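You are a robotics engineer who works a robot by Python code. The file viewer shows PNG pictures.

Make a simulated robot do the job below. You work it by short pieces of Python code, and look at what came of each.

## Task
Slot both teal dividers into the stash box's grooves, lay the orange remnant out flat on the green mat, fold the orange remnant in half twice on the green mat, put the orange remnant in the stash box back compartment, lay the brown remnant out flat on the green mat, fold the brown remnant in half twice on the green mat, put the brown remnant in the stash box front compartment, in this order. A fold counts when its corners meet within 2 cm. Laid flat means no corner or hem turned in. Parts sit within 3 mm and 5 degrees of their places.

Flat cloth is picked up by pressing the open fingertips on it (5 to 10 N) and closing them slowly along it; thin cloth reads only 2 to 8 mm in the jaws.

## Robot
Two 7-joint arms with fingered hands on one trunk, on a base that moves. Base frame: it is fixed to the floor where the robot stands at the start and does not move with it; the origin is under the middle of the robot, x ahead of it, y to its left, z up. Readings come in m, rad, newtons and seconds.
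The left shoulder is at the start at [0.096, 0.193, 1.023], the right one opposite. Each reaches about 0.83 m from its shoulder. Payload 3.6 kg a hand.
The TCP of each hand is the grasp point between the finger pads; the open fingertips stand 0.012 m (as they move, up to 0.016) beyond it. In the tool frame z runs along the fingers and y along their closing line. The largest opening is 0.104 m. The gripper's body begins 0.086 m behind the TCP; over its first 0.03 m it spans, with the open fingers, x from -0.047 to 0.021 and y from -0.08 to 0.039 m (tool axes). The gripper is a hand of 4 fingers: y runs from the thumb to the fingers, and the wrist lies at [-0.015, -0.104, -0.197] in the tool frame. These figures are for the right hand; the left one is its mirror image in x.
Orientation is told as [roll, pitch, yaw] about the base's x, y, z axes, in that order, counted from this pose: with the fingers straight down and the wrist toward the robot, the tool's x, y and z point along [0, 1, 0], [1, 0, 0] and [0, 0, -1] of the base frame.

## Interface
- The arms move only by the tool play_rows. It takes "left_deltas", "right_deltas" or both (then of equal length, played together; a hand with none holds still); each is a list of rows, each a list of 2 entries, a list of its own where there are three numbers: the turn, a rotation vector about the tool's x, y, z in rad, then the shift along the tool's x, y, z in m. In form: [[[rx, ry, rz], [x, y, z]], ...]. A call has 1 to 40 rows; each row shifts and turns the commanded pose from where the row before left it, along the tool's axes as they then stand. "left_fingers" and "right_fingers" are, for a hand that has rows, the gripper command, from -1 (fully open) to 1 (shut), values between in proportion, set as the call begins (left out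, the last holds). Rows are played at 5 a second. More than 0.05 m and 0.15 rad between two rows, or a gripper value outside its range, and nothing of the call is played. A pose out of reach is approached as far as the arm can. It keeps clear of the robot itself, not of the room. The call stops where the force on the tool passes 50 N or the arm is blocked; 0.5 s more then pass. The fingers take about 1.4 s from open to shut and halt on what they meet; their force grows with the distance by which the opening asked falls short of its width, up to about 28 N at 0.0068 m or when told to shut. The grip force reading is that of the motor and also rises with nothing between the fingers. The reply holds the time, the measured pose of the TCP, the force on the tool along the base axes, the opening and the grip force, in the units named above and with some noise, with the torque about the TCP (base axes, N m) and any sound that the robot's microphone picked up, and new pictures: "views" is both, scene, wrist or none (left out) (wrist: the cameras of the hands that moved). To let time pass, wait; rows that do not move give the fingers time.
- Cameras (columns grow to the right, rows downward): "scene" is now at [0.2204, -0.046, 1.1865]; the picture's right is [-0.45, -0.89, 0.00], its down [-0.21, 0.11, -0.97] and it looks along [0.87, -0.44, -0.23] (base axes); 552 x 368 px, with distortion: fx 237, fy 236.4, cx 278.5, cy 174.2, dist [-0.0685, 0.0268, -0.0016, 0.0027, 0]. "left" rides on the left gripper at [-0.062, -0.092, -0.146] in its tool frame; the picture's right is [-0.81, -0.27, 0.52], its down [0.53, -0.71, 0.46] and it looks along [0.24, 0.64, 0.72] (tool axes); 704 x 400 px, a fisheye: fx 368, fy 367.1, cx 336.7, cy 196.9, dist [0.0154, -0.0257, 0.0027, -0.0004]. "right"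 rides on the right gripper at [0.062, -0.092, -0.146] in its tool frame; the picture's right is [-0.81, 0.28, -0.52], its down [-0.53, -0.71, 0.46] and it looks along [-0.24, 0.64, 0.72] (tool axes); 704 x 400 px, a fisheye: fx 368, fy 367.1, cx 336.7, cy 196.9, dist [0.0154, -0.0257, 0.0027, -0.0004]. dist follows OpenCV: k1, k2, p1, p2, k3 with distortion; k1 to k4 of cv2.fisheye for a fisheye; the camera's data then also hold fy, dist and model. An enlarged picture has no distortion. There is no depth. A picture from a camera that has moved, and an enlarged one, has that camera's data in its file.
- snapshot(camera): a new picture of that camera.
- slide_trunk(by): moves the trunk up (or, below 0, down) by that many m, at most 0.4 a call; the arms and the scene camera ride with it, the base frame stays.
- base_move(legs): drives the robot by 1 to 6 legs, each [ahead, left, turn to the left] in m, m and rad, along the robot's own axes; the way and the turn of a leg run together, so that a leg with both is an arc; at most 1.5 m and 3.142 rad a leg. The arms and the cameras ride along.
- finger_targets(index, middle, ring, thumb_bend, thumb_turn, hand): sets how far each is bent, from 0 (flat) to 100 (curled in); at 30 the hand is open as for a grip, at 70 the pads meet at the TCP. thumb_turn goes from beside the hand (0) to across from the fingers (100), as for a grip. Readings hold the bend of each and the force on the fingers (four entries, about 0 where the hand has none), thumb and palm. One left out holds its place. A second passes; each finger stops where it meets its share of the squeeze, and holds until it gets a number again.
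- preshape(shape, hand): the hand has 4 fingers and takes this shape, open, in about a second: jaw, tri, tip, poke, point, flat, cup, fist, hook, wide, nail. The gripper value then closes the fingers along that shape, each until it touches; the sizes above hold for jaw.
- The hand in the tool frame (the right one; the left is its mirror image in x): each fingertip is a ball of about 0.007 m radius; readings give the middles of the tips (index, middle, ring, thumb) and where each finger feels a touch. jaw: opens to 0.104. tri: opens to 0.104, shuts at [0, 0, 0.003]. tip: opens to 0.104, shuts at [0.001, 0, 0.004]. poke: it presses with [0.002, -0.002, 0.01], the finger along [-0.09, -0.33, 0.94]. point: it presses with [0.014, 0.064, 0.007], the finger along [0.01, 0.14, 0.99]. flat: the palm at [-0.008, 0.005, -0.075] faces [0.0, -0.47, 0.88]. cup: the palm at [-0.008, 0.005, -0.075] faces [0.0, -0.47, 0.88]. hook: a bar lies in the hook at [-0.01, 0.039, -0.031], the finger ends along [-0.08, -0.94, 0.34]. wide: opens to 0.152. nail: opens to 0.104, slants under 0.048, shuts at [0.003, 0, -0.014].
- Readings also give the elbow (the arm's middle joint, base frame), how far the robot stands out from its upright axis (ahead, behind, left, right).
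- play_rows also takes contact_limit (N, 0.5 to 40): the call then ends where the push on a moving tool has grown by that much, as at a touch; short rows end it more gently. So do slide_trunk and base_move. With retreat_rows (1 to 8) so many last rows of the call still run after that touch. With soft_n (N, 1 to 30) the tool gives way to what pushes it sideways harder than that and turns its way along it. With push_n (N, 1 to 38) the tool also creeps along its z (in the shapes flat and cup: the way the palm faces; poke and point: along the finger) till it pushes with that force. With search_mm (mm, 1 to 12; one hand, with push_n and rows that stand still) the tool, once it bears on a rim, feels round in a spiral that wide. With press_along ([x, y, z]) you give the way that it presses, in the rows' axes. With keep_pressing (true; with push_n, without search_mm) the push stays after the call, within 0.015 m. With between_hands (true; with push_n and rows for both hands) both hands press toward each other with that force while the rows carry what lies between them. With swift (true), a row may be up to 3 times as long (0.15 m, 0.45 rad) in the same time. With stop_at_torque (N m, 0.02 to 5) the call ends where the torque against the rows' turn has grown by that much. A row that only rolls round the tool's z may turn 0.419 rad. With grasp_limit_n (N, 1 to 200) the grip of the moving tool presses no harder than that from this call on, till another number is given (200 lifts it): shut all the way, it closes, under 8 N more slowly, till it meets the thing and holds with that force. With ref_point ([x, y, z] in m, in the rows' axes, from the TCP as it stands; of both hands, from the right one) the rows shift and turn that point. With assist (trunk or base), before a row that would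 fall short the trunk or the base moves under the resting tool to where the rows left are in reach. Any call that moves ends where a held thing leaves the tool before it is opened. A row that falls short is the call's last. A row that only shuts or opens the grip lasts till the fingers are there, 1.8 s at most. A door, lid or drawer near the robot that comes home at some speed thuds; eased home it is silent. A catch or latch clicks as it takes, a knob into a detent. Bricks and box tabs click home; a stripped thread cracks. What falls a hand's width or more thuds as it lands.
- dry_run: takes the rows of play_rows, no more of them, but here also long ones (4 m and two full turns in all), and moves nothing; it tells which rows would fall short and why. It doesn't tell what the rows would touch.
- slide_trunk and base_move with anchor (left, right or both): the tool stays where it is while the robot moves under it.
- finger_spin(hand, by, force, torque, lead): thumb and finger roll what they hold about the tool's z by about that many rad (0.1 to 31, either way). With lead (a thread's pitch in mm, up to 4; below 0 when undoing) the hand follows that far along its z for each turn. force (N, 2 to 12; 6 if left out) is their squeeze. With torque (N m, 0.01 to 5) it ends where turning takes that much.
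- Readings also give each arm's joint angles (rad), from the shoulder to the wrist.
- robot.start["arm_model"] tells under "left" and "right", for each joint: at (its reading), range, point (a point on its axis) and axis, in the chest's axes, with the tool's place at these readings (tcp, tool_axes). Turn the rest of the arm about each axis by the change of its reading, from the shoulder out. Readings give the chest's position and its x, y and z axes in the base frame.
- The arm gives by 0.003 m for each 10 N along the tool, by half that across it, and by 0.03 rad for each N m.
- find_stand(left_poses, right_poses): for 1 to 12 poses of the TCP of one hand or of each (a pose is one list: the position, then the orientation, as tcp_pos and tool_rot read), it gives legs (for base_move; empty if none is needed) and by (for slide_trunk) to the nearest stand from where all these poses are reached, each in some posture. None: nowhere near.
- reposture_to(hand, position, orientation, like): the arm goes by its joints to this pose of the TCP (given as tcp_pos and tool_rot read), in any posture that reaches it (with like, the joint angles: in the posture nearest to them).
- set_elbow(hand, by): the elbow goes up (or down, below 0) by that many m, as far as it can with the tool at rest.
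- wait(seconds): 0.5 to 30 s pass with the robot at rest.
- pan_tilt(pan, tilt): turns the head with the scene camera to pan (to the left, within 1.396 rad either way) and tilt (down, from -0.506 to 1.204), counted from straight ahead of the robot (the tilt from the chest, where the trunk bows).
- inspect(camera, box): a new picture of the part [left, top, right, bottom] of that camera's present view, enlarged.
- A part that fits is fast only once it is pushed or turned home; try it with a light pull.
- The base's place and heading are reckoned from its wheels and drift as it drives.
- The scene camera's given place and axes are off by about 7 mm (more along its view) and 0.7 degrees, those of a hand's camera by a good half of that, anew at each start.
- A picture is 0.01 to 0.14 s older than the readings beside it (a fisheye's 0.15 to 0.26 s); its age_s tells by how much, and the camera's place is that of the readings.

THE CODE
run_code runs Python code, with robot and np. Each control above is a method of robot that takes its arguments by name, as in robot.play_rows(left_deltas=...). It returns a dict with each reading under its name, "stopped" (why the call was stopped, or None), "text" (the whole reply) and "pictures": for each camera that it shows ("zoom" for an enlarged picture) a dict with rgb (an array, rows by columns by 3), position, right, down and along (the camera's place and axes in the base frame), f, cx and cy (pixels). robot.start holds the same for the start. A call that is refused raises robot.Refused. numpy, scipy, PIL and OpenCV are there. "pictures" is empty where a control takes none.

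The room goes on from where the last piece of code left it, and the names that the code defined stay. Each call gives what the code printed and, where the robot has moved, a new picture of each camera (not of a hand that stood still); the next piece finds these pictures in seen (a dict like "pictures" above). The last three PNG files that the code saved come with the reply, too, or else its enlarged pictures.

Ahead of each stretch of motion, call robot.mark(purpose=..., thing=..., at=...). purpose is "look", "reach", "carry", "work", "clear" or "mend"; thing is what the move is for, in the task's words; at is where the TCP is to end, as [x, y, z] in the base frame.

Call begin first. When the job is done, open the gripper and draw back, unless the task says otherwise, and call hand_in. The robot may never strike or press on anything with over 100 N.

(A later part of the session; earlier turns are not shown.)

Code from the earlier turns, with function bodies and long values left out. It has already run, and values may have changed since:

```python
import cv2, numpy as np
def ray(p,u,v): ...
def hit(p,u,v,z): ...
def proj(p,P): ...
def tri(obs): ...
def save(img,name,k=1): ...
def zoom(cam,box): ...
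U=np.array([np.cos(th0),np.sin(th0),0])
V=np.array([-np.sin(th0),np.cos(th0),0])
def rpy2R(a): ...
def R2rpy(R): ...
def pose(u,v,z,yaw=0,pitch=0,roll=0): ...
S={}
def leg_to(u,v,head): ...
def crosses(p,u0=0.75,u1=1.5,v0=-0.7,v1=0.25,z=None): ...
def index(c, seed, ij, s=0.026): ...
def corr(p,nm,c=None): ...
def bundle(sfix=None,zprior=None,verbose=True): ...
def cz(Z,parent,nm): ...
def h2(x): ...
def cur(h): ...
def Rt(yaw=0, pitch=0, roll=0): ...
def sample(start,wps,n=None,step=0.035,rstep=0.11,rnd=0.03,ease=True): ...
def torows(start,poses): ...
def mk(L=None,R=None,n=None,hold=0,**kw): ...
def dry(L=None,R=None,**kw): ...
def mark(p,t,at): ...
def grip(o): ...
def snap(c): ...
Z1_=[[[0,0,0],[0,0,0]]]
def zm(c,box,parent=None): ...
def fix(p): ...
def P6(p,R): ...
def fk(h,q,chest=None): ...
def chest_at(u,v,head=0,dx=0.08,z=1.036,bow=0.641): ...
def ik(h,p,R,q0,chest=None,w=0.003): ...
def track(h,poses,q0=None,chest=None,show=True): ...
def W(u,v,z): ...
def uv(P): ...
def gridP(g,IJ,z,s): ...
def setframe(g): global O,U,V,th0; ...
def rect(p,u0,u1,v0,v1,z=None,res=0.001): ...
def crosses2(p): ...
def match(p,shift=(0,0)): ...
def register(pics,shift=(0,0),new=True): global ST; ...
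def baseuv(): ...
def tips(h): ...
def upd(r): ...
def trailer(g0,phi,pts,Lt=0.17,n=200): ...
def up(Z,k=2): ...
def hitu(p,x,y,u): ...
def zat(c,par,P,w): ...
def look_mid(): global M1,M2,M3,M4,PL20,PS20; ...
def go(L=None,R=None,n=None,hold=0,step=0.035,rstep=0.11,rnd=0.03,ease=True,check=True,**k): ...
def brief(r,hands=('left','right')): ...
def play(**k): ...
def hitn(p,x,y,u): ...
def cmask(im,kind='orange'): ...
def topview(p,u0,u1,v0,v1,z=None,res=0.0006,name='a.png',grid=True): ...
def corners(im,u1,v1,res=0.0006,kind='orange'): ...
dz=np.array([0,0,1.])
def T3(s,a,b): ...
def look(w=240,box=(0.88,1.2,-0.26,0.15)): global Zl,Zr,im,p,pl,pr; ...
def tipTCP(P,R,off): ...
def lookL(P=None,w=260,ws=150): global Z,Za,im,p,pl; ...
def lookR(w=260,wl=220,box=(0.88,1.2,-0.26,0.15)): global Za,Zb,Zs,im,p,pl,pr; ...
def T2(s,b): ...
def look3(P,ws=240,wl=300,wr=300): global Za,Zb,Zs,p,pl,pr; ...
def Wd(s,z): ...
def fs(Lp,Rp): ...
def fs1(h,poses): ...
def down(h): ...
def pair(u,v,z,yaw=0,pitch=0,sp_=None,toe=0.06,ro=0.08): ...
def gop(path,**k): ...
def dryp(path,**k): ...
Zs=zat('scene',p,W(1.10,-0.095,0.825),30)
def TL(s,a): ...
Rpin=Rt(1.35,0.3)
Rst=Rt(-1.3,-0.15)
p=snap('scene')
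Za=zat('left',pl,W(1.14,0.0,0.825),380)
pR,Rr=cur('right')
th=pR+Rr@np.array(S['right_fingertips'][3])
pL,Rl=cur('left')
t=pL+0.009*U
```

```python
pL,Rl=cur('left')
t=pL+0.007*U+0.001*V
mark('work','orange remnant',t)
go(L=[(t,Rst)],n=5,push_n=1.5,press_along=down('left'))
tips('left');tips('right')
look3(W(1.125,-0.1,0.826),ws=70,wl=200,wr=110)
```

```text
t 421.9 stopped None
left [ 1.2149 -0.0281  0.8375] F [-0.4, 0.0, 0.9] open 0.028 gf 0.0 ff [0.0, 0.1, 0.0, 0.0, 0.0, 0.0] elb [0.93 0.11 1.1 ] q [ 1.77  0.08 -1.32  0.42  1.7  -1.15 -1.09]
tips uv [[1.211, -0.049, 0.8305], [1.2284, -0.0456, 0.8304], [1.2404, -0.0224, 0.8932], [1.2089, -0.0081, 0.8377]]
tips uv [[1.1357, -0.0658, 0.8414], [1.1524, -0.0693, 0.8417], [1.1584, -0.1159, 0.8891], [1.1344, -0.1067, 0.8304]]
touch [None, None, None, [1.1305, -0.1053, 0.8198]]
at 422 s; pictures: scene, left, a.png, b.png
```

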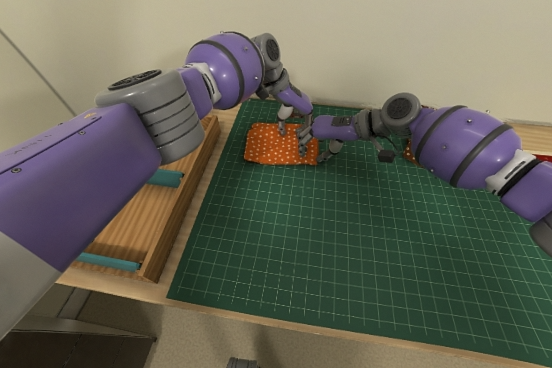

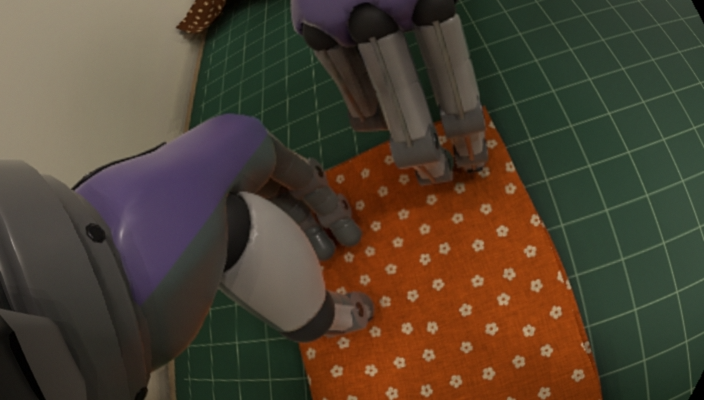

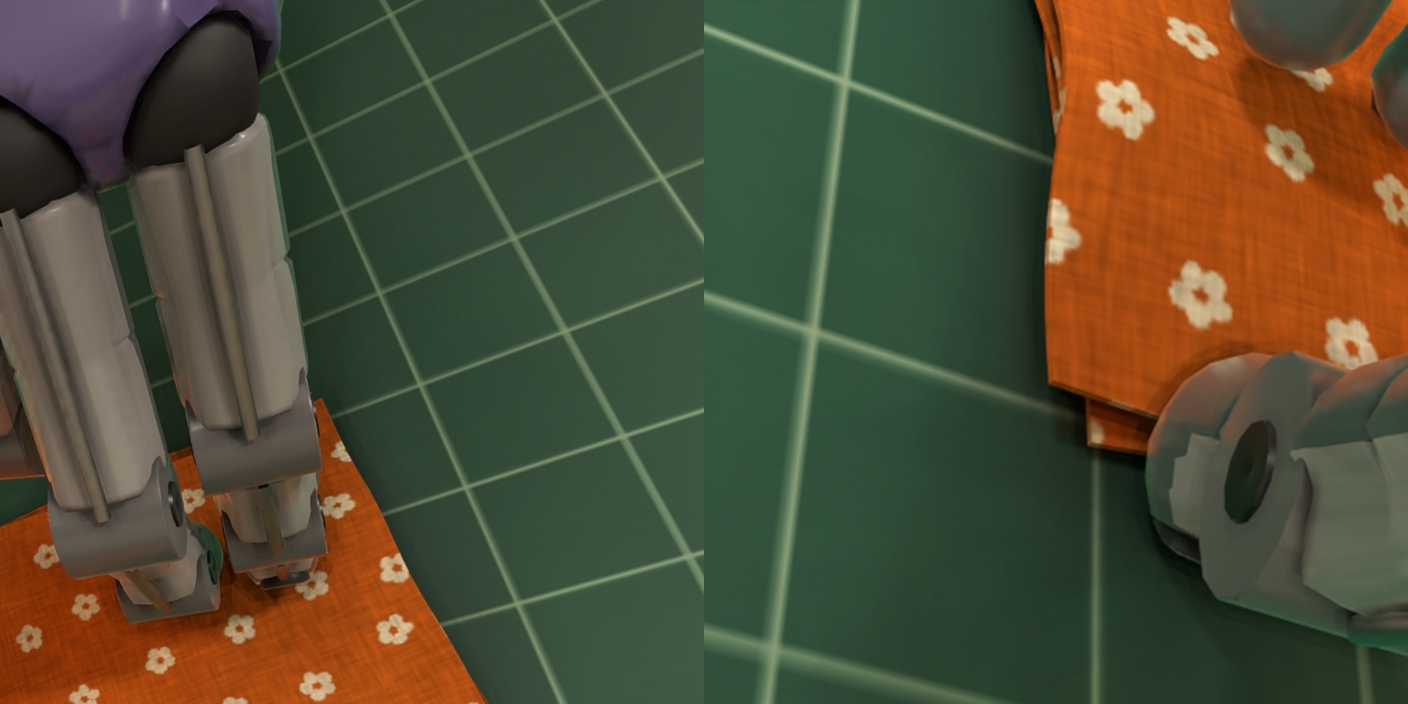

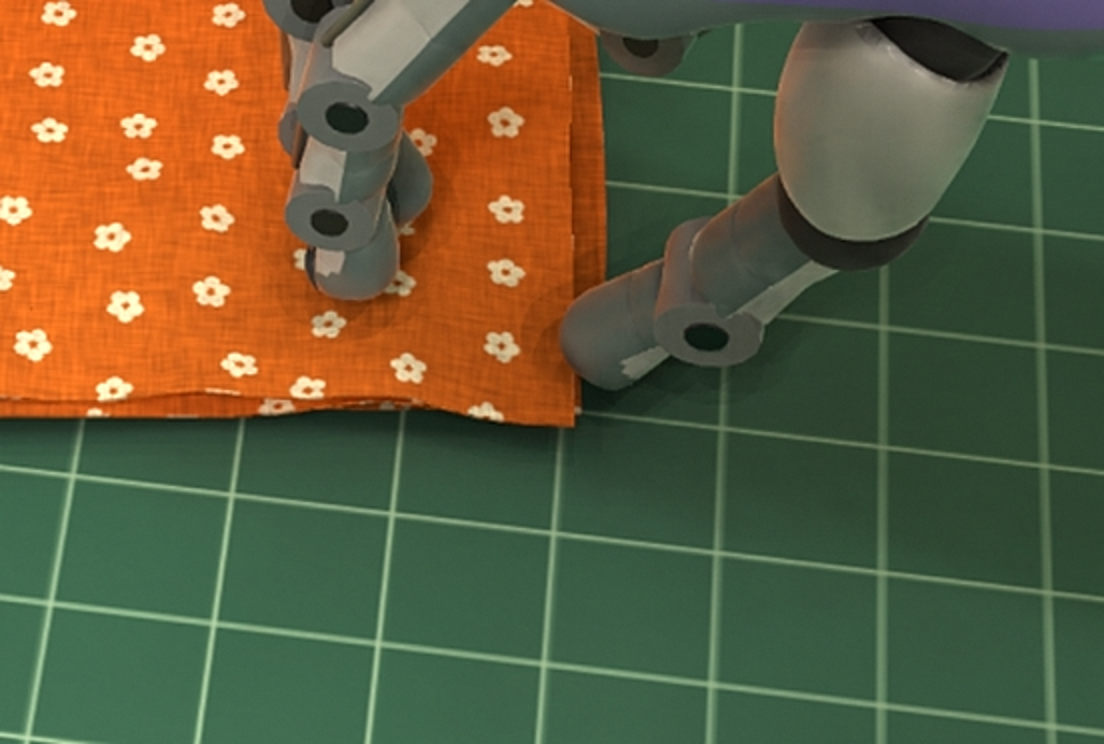

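```python
mark('work','orange remnant',cur('right')[0])
upd(robot.wait(seconds=4))
pL,Rl=cur('left');pR,Rr=cur('right')
(a,Ra),(b,Rb)=pair(1.235,-0.007,0.905,0,0.1,sp_=0.145)
Lp=[(pL+dz*0.025,Rst),(W(1.225,0.05,0.90),Rt(-0.7,0,-0.04)),(a,Ra)]
Rp=[(pR+dz*0.025,Rpin),(W(1.175,-0.10,0.90),Rt(0.75,0.2,0.04)),(b,Rb)]
print(dry(L=Lp,R=Rp))
print(S['stands out'])
```

```text
every row is in reach
left fingertips at the last pose, as now bent (base frame): [[1.083, -0.633, 0.903], [1.093, -0.618, 0.903], [1.079, -0.582, 0.956], [1.055, -0.601, 0.899]]
right fingertips at the last pose, as now bent (base frame): [[1.017, -0.738, 0.899], [1.009, -0.753, 0.898], [0.97, -0.755, 0.952], [0.976, -0.724, 0.895]]
None
[0.71, 0.26, 0.26, 0.396]
at 426 s; pictures: scene
```

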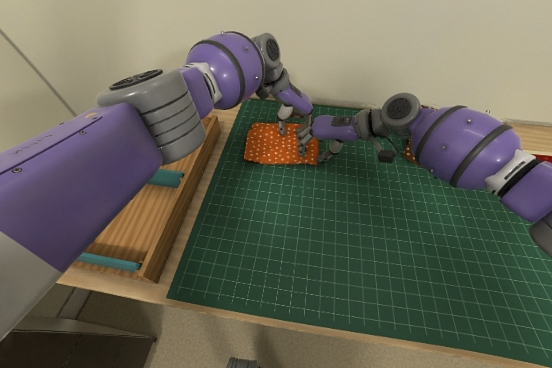

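```python
mark('reach','orange remnant',b)
go(L=Lp,R=Rp,rnd=0.012,left_fingers=grip(0.032),right_fingers=grip(0.032),hold=2)
look3(W(1.19,-0.007,0.826),ws=150,wl=400,wr=400)
im=topview(p,1.09,1.29,-0.14,0.12,res=0.0003,name='c.png')
```

```text
t 430.2 stopped None
left [1.2343 0.0652 0.9041] F [0.3, 0.3, 1.1] open 0.0326 gf 0.0 ff [0.1, 0.0, 0.0, 0.0, 0.0, 0.0] elb [0.89 0.29 1.11] q [ 1.76  0.65 -1.41  1.42  0.84 -0.94  0.92]
right [ 1.2364 -0.0781  0.9004] F [-0.6, -0.6, -0.4] open 0.0297 gf 0.1 ff [0.1, 0.1, 0.0, 0.0, 0.0, 0.0] elb [ 0.92 -0.33  1.12] q [ 1.83  0.3  -1.53  1.26  0.77 -1.    1.12]
at 430 s; pictures: scene, right, left, a.png, b.png, c.png
```

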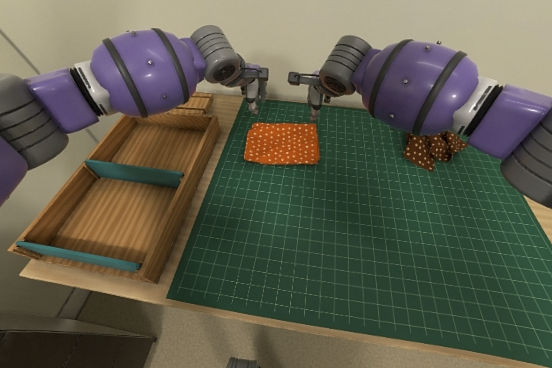

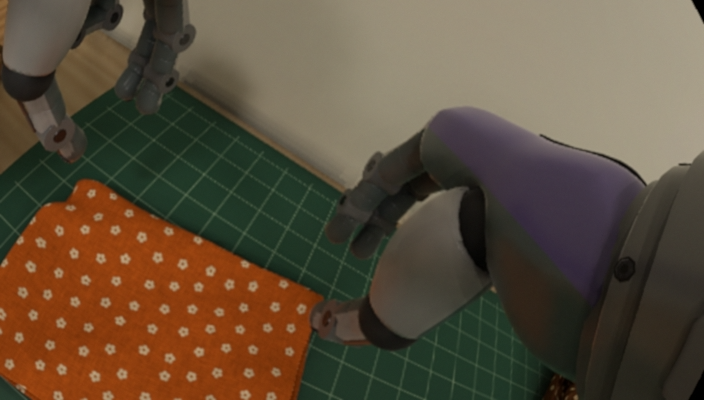

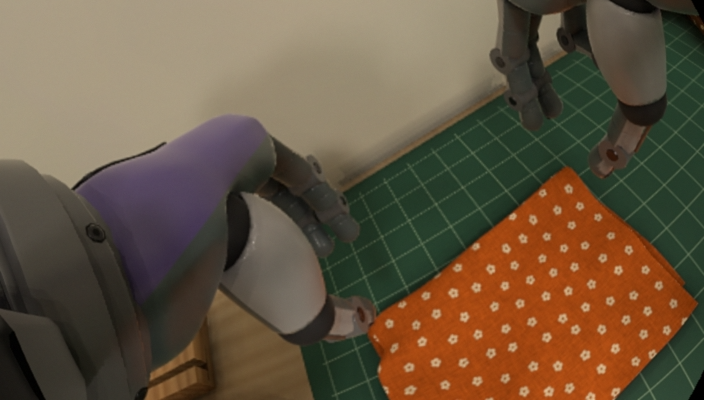

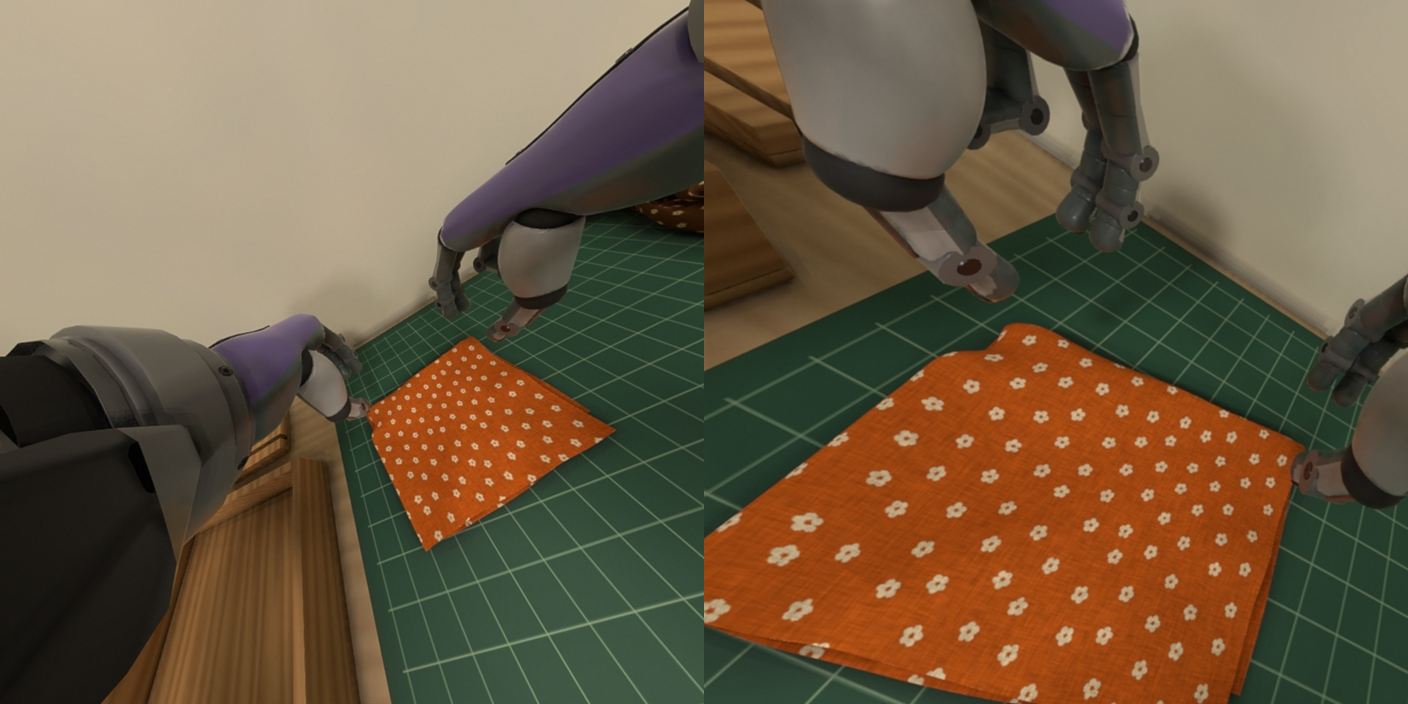

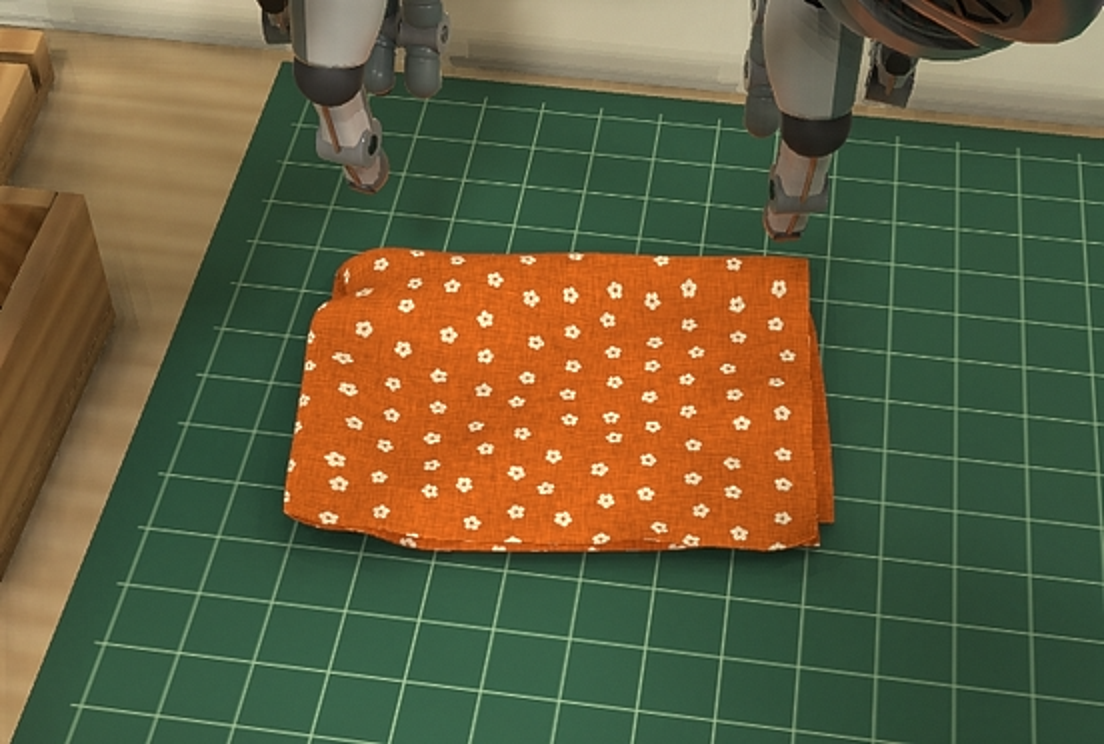

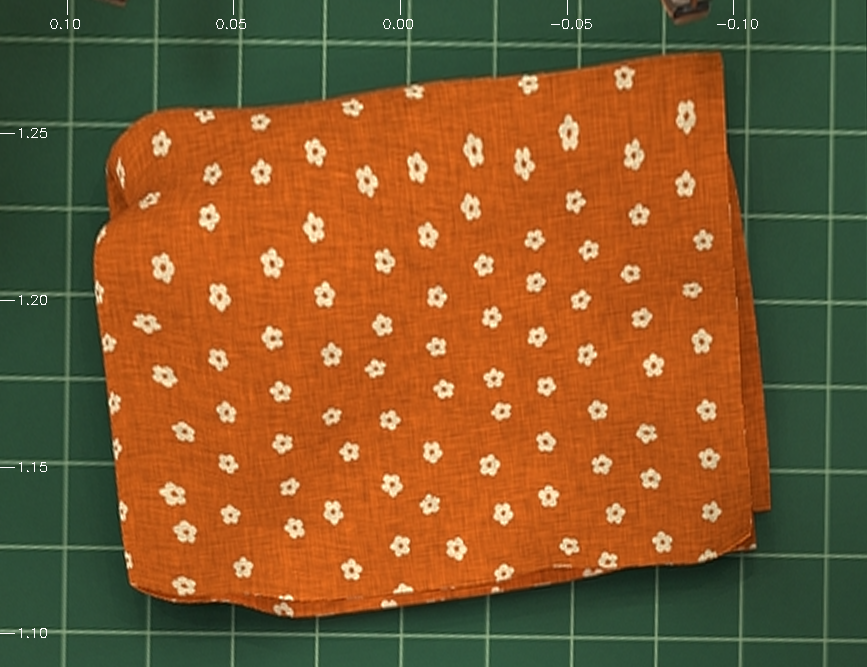

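```python
look3(W(1.13,-0.105,0.826),ws=60,wl=90,wr=200)
```

```text
at 430 s; pictures: a.png, b.png
```

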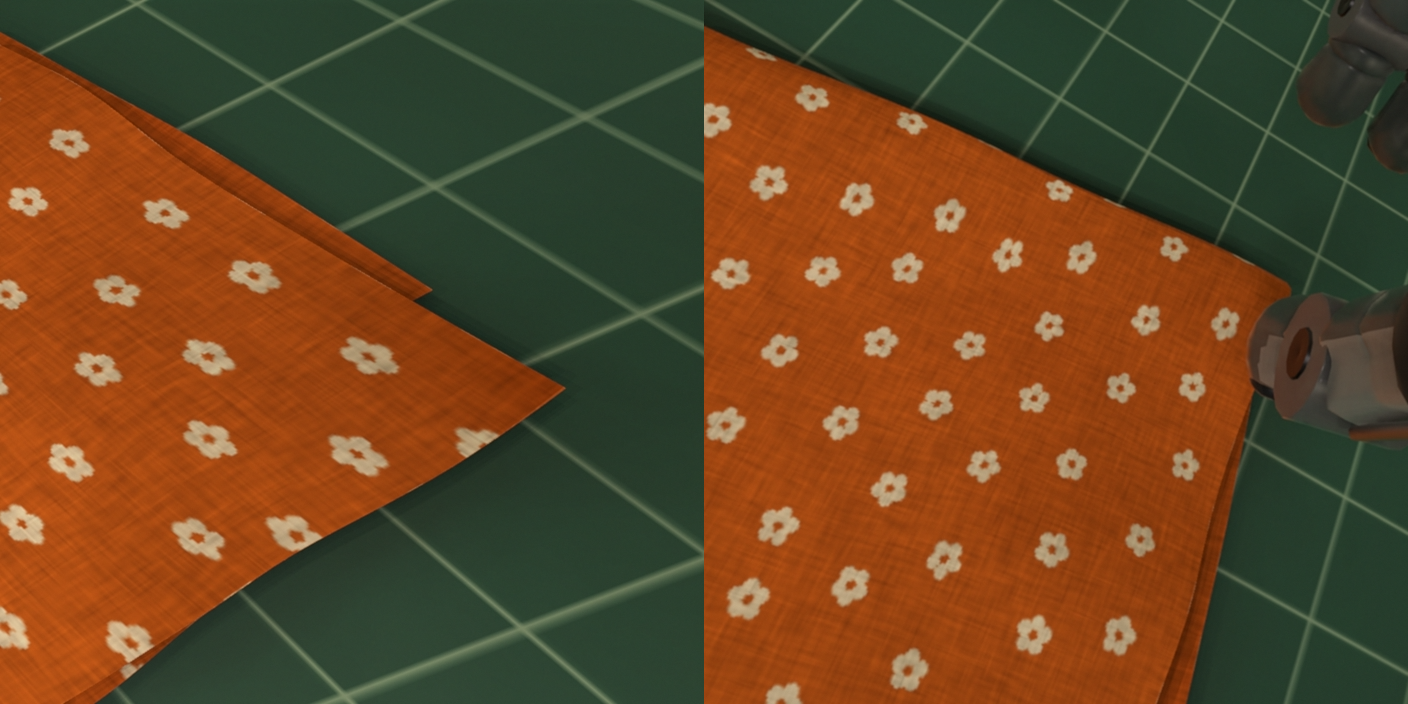

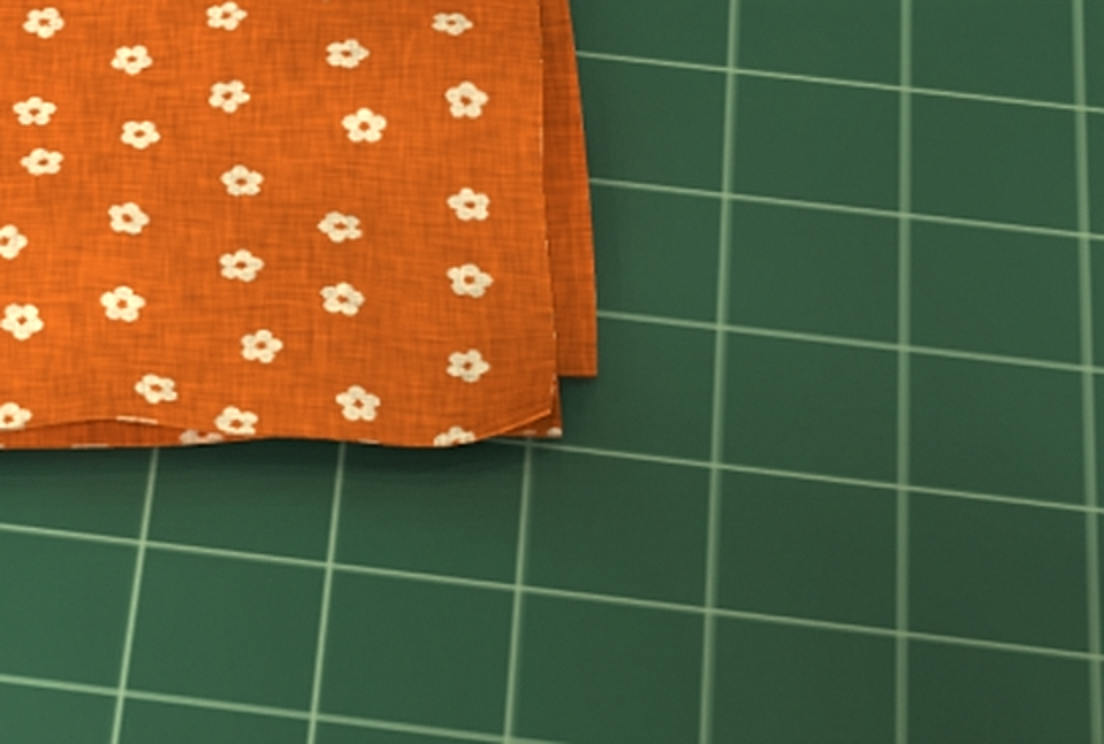

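```python
A,e=TL((549,414),(565,388));B,e2=TL((596,376),(431,290));print(A,e,B,e2,np.linalg.norm(A-B))
print([uv(hit(Za,431,290,z)).round(4) for z in(0.821,0.823)],[uv(hit(Zs,h2(596),h2(376),z)).round(4) for z in(0.821,0.823)],[uv(hit(Zs,h2(561),h2(435),z)).round(4) for z in(0.821,0.823)])
# grid check: mat crossing seen by both
print(TL((717,465),(637,313)),TL((721,327),(583,115)))
```

```text
[ 1.119  -0.1041  0.8337] [0.0003, 0.0003] [ 1.1358 -0.1113  0.8231] [0.0002, 0.0002] 0.021129126815843485
[array([ 1.136 , -0.1127,  0.821 ]), array([ 1.1359, -0.1116,  0.823 ])] [array([ 1.1375, -0.1113,  0.821 ]), array([ 1.1357, -0.1111,  0.823 ])] [array([ 1.1261, -0.1069,  0.821 ]), array([ 1.1244, -0.1067,  0.823 ])]
(array([ 1.1233, -0.1282,  0.8215]), [0.0, 0.0]) (array([ 1.1416, -0.1322,  0.8388]), [0.0086, 0.0086])
at 430 s; pictures: none, as the robot has not moved
```

```python
Rsp=Rt(0.27,0.05,0.0)
oT=np.array(S['right_fingertips'][3]);print(np.round(S['right_fingertips'],4))
t=tipTCP(W(1.153,-0.1092,0.833),Rsp,oT)
mark('mend','orange remnant',t-dz*0.003)
go(R=[(t+dz*0.03+0.005*U,Rsp),(t+dz*0.012,Rsp),(t,Rsp)],rnd=0.008,hold=1,step=0.025)
tips('right')
r=play(right_deltas=Z1_*4,push_n=7,press_along=down('right'),keep_pressing=True)
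tips('right')
look3(W(1.15,-0.105,0.826),ws=80,wl=130,wr=200)
```

```text
[[ 0.0078  0.0227  0.0034]
 [-0.009   0.023   0.0046]
 [-0.0254 -0.0071 -0.0547]
 [ 0.0001 -0.0238  0.0025]]
t 431.8 stopped None
right [ 1.1754 -0.1031  0.8373] F [0.7, -0.5, -0.1] open 0.0297 gf 0.1 ff [0.0, 0.0, 0.0, 0.1, 0.0, 0.0] elb [ 0.91 -0.38  1.09] q [ 1.74  0.46 -1.61  1.49  0.71 -0.93  1.04]
tips uv [[1.1954, -0.0895, 0.8351], [1.2002, -0.1055, 0.8339], [1.1727, -0.1303, 0.8915], [1.1526, -0.1093, 0.8336]]
t 433.1 stopped None
right [ 1.1755 -0.1032  0.8344] F [-1.4, -0.2, 7.2] open 0.0314 gf 0.1 ff [0.1, 0.0, 0.0, 0.0, 6.7, 0.0] elb [ 0.9  -0.38  1.09] q [ 1.74  0.45 -1.61  1.48  0.71 -0.93  1.03]
tips uv [[1.1955, -0.0887, 0.8323], [1.2003, -0.1057, 0.8309], [1.173, -0.1304, 0.8886], [1.1527, -0.1094, 0.8308]]
touch [None, None, None, [1.1483, -0.1072, 0.8211]]
at 433 s; pictures: scene, right, a.png, b.png
```

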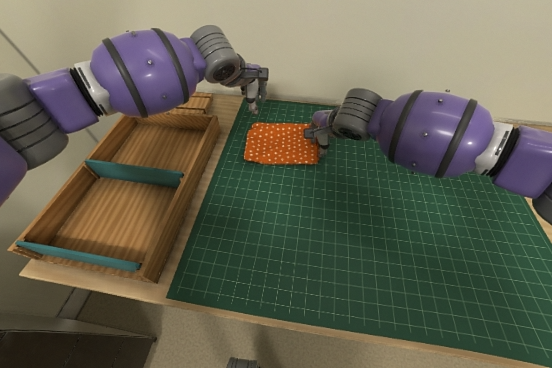

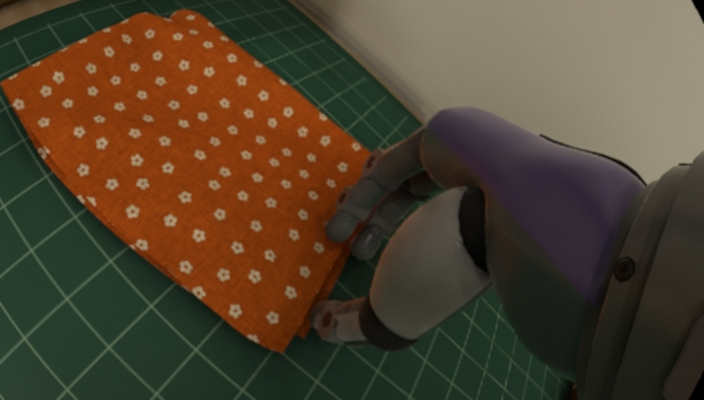

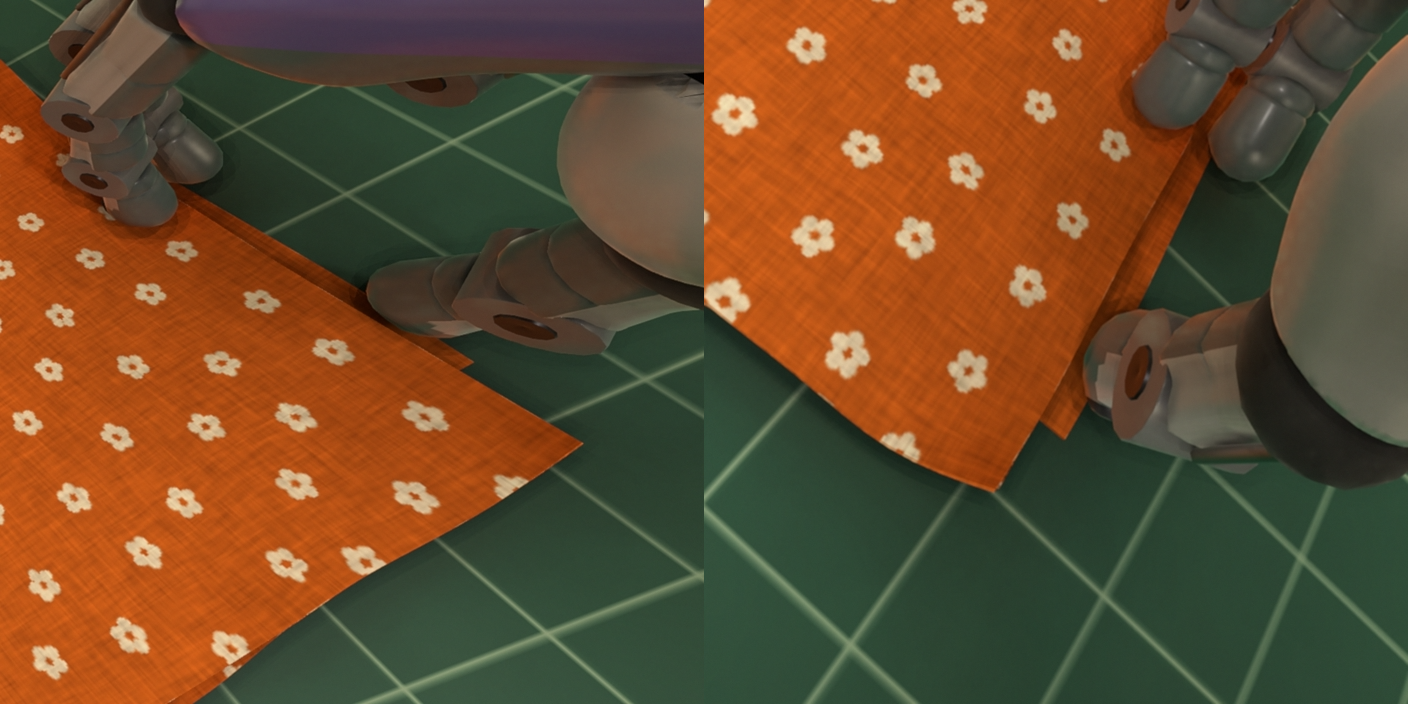

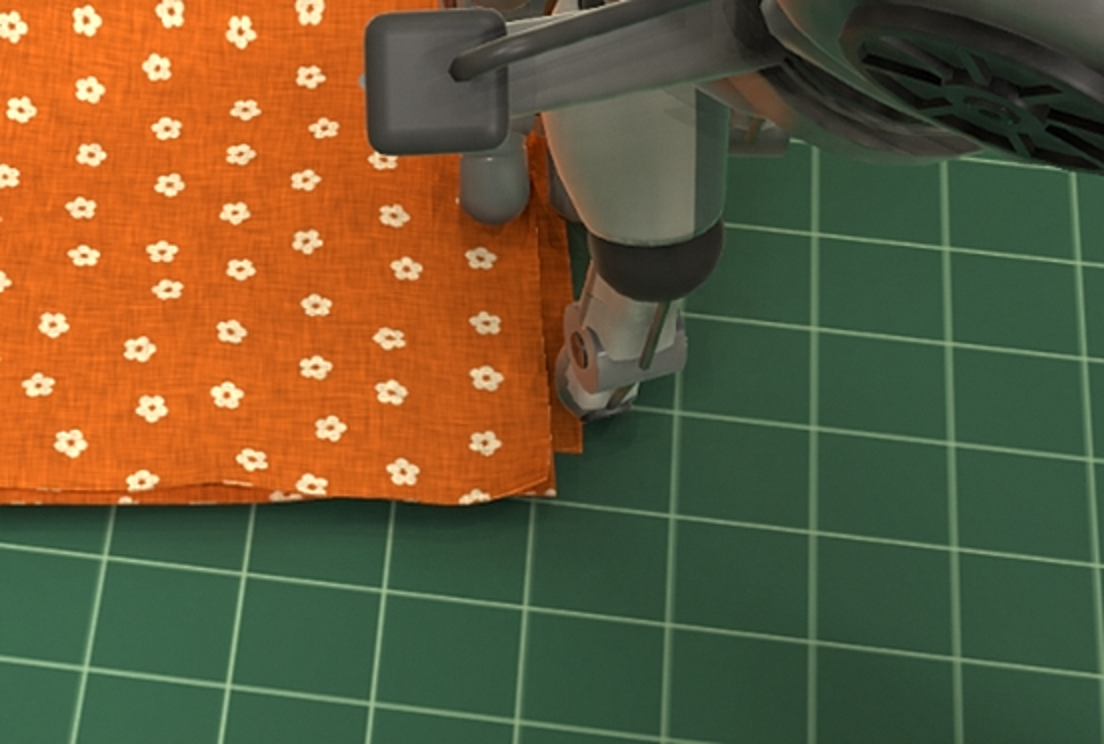

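```python
Rsp=Rt(0.27,0.025,0.0)
pR,_=cur('right')
t=tipTCP(W(1.153,-0.1044,0.834),Rsp,oT)
mark('mend','orange remnant',t-dz*0.003)
go(R=[(pR+dz*0.012,Rsp)],n=2,hold=1)
go(R=[(t+dz*0.009,Rsp),(t,Rsp)],n=4,rnd=0.001,hold=1)
r=play(right_deltas=Z1_*4,push_n=7,press_along=down('right'),keep_pressing=True)
tips('right')
look3(W(1.15,-0.105,0.826),ws=80,wl=130,wr=200)
```

```text
t 434.0 stopped None
right [ 1.1745 -0.1032  0.8403] F [0.3, -0.5, 0.6] open 0.0324 gf 0.0 ff [0.1, 0.0, 0.1, 0.0, 0.0, 0.1] elb [ 0.91 -0.38  1.1 ] q [ 1.75  0.45 -1.61  1.48  0.75 -0.96  1.  ]
t 435.2 stopped None
right [ 1.1749 -0.098   0.8384] F [-0.4, 0.0, -0.4] open 0.0324 gf 0.1 ff [0.0, 0.0, 0.0, 0.0, 0.1, 0.1] elb [ 0.91 -0.37  1.09] q [ 1.75  0.43 -1.6   1.45  0.77 -0.95  0.99]
t 436.5 stopped None
right [ 1.1764 -0.0971  0.834 ] F [-0.7, 0.4, 9.2] open 0.0314 gf 0.1 ff [0.0, 0.0, 0.0, 0.0, 0.0, 0.0] elb [ 0.91 -0.37  1.09] q [ 1.73  0.43 -1.6   1.44  0.75 -0.93  1.  ]
tips uv [[1.1957, -0.0836, 0.8309], [1.2011, -0.0996, 0.83], [1.1749, -0.1243, 0.8883], [1.1535, -0.1034, 0.8308]]
at 436 s; pictures: scene, right, a.png, b.png
```

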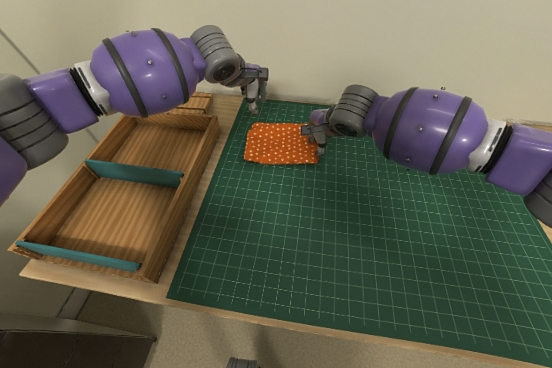

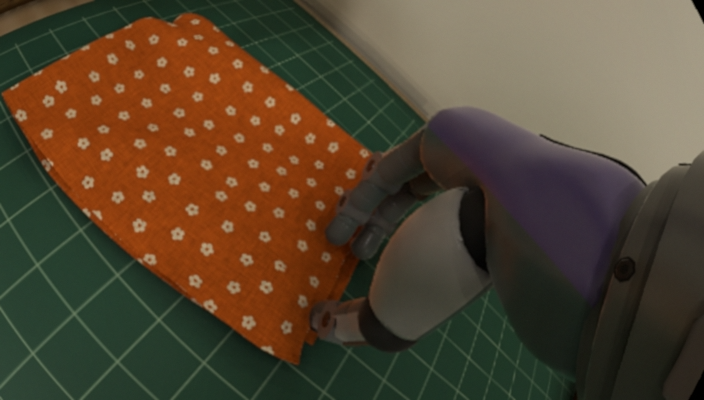

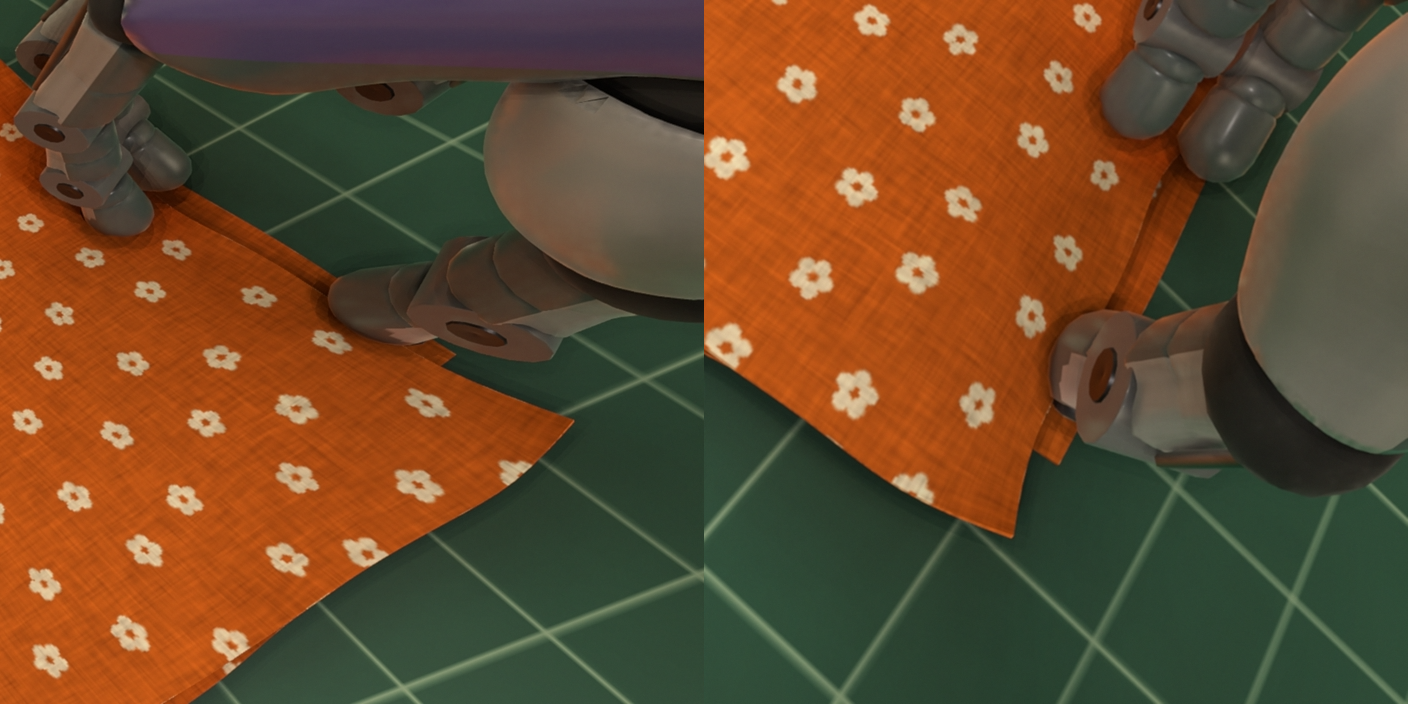

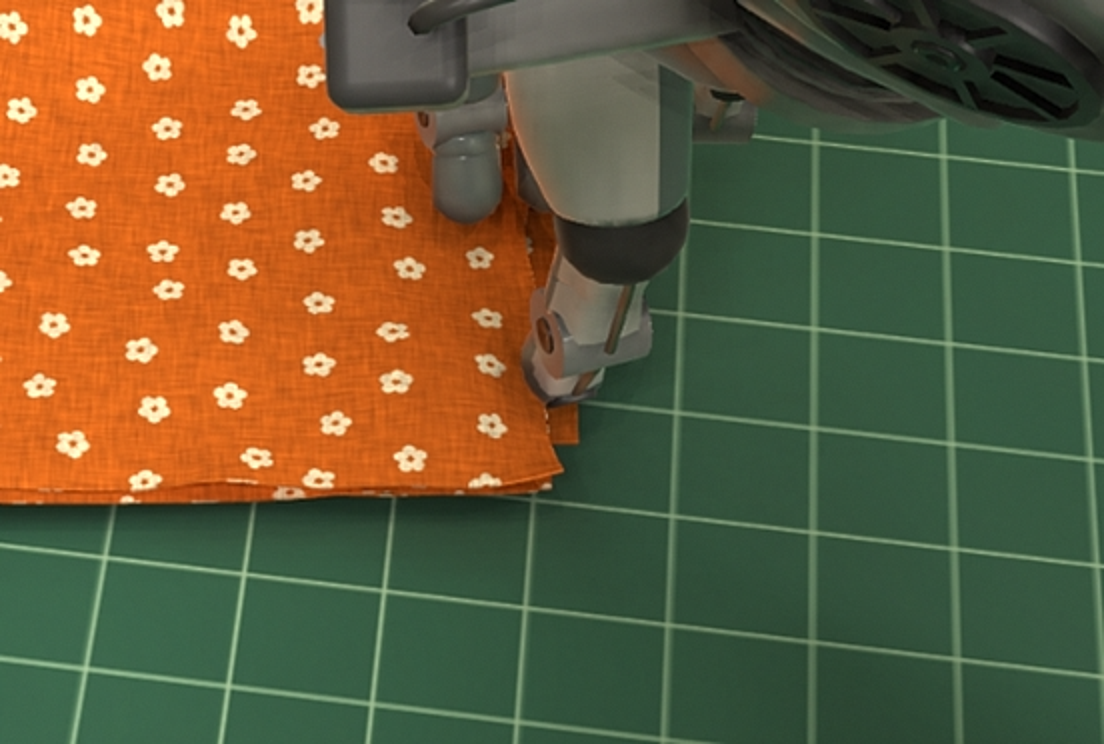

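```python
pR,Rr=cur('right')
mark('mend','orange remnant',pR)
r=play(right_deltas=[[[0,0,0.02],[0,0.0005,0]]]*3,right_fingers=grip(0.039),push_n=5,press_along=down('right'),keep_pressing=True)
tips('right')
look3(W(1.15,-0.105,0.826),ws=80,wl=130,wr=200)
```

```text
t 437.6 stopped None
right [ 1.1767 -0.0986  0.8338] F [-0.8, 1.7, 3.9] open 0.0414 gf 8.9 ff [0.0, 0.0, 0.0, 0.0, 0.0, 0.1] elb [ 0.9  -0.37  1.09] q [ 1.73  0.42 -1.59  1.44  0.72 -0.98  1.06]
tips uv [[1.2008, -0.0838, 0.8302], [1.2047, -0.1028, 0.8305], [1.1738, -0.1257, 0.888], [1.1495, -0.1042, 0.8304]]
at 438 s; pictures: scene, right, a.png, b.png
```

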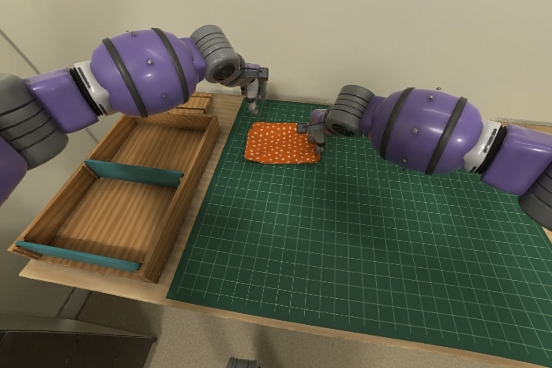

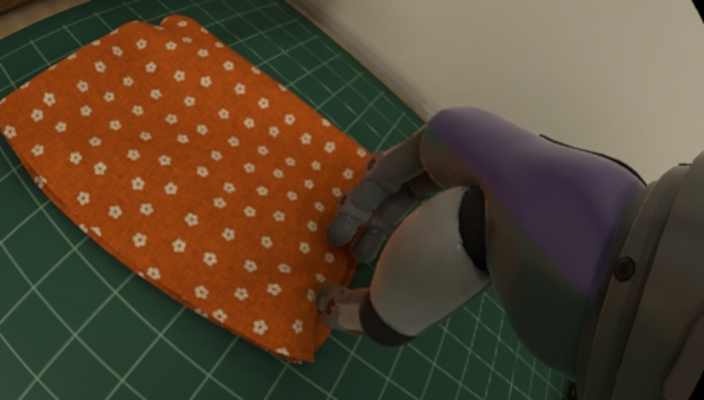

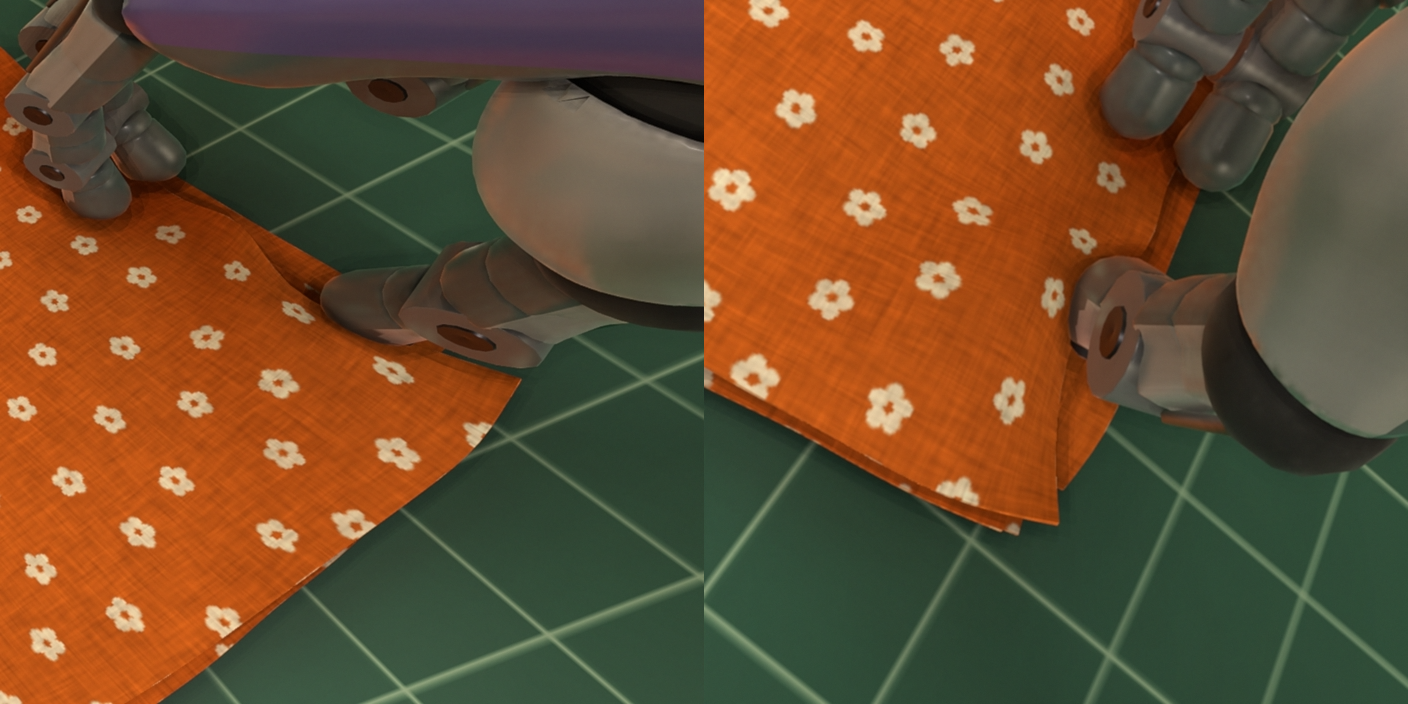

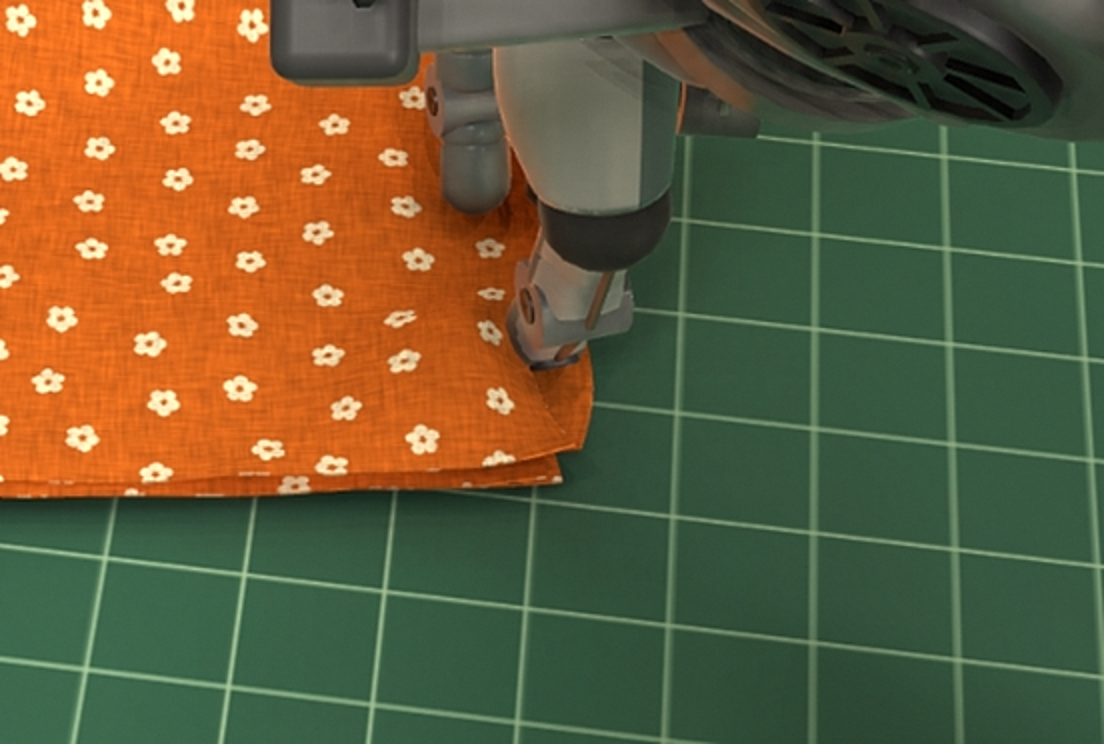

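```python
r=upd(robot.wait(seconds=0.5));print(r['text'])
tips('right')
look3(W(1.15,-0.105,0.826),ws=80,wl=130,wr=200)
```

```text
t: 438.8
left_tcp_pos: [1.0714, -0.6124, 0.9045]
left_tool_rot: [-0.082, -0.097, -0.629]
left_force: [-0.3, -0.1, 0.9]
left_mean force: [0.0, 0.11, -0.56]
left_moment: [-0.02, 0.02, 0.0]
left_opening: 0.0326
left_gripper_force: 0.1
left_shape: tri
left_bend: [57.0, 58.0, 95.0, 58.0, 100.0]
left_finger forces: [0.0, 0.0, 0.0, 0.0, 0.1, 0.0]
left_fingertips: [[-0.0096, 0.0224, 0.0039], [0.0081, 0.0233, 0.004], [0.0259, -0.0067, -0.0554], [-0.0007, -0.0243, 0.0035]]
left_joint angles: [1.758, 0.648, -1.41, 1.424, 0.84, -0.941, 0.918]
left_elbow: [0.8982, -0.2446, 1.109]
right_tcp_pos: [0.9372, -0.7202, 0.8333]
right_tool_rot: [0.01, -0.027, -0.358]
right_force: [1.6, -0.5, 4.4]
right_mean force: [1.2, -0.7, 4.82]
right_still pressing with: 5
right_moment: [0.0, -0.06, 0.0]
right_opening: 0.0291
right_gripper_force: 1.1
right_shape: tri
right_bend: [60.0, 60.0, 98.0, 59.0, 100.0]
right_finger forces: [0.0, 0.2, 0.0, 0.0, 0.0, 0.0]
right_fingertips: [[0.0081, 0.0215, 0.0037], [-0.009, 0.02, 0.0028], [-0.025, -0.0065, -0.0589], [0.0, -0.0177, 0.0025]]
right_joint angles: [1.726, 0.414, -1.587, 1.436, 0.717, -0.977, 1.061]
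right_elbow: [0.5639, -0.7999, 1.0858]
trunk travel left (down, up): [-0.413, 0.123]
robot x, y, heading: [0.4293, -0.3651, -0.58]
stands out: [0.732, 0.26, 0.429, 0.356]
chest position: [0.4718, -0.392, 1.1891]
chest axes: [[0.7448, -0.4867, -0.4565], [0.547, 0.8371, 0.0], [0.3821, -0.2497, 0.8897]]
head pan, tilt: [0.148, 0.918]
tips uv [[1.1986, -0.0851, 0.8303], [1.2007, -0.1022, 0.831], [1.1766, -0.1243, 0.8918], [1.1619, -0.1013, 0.8303]]
at 439 s; pictures: scene, a.png, b.png
```

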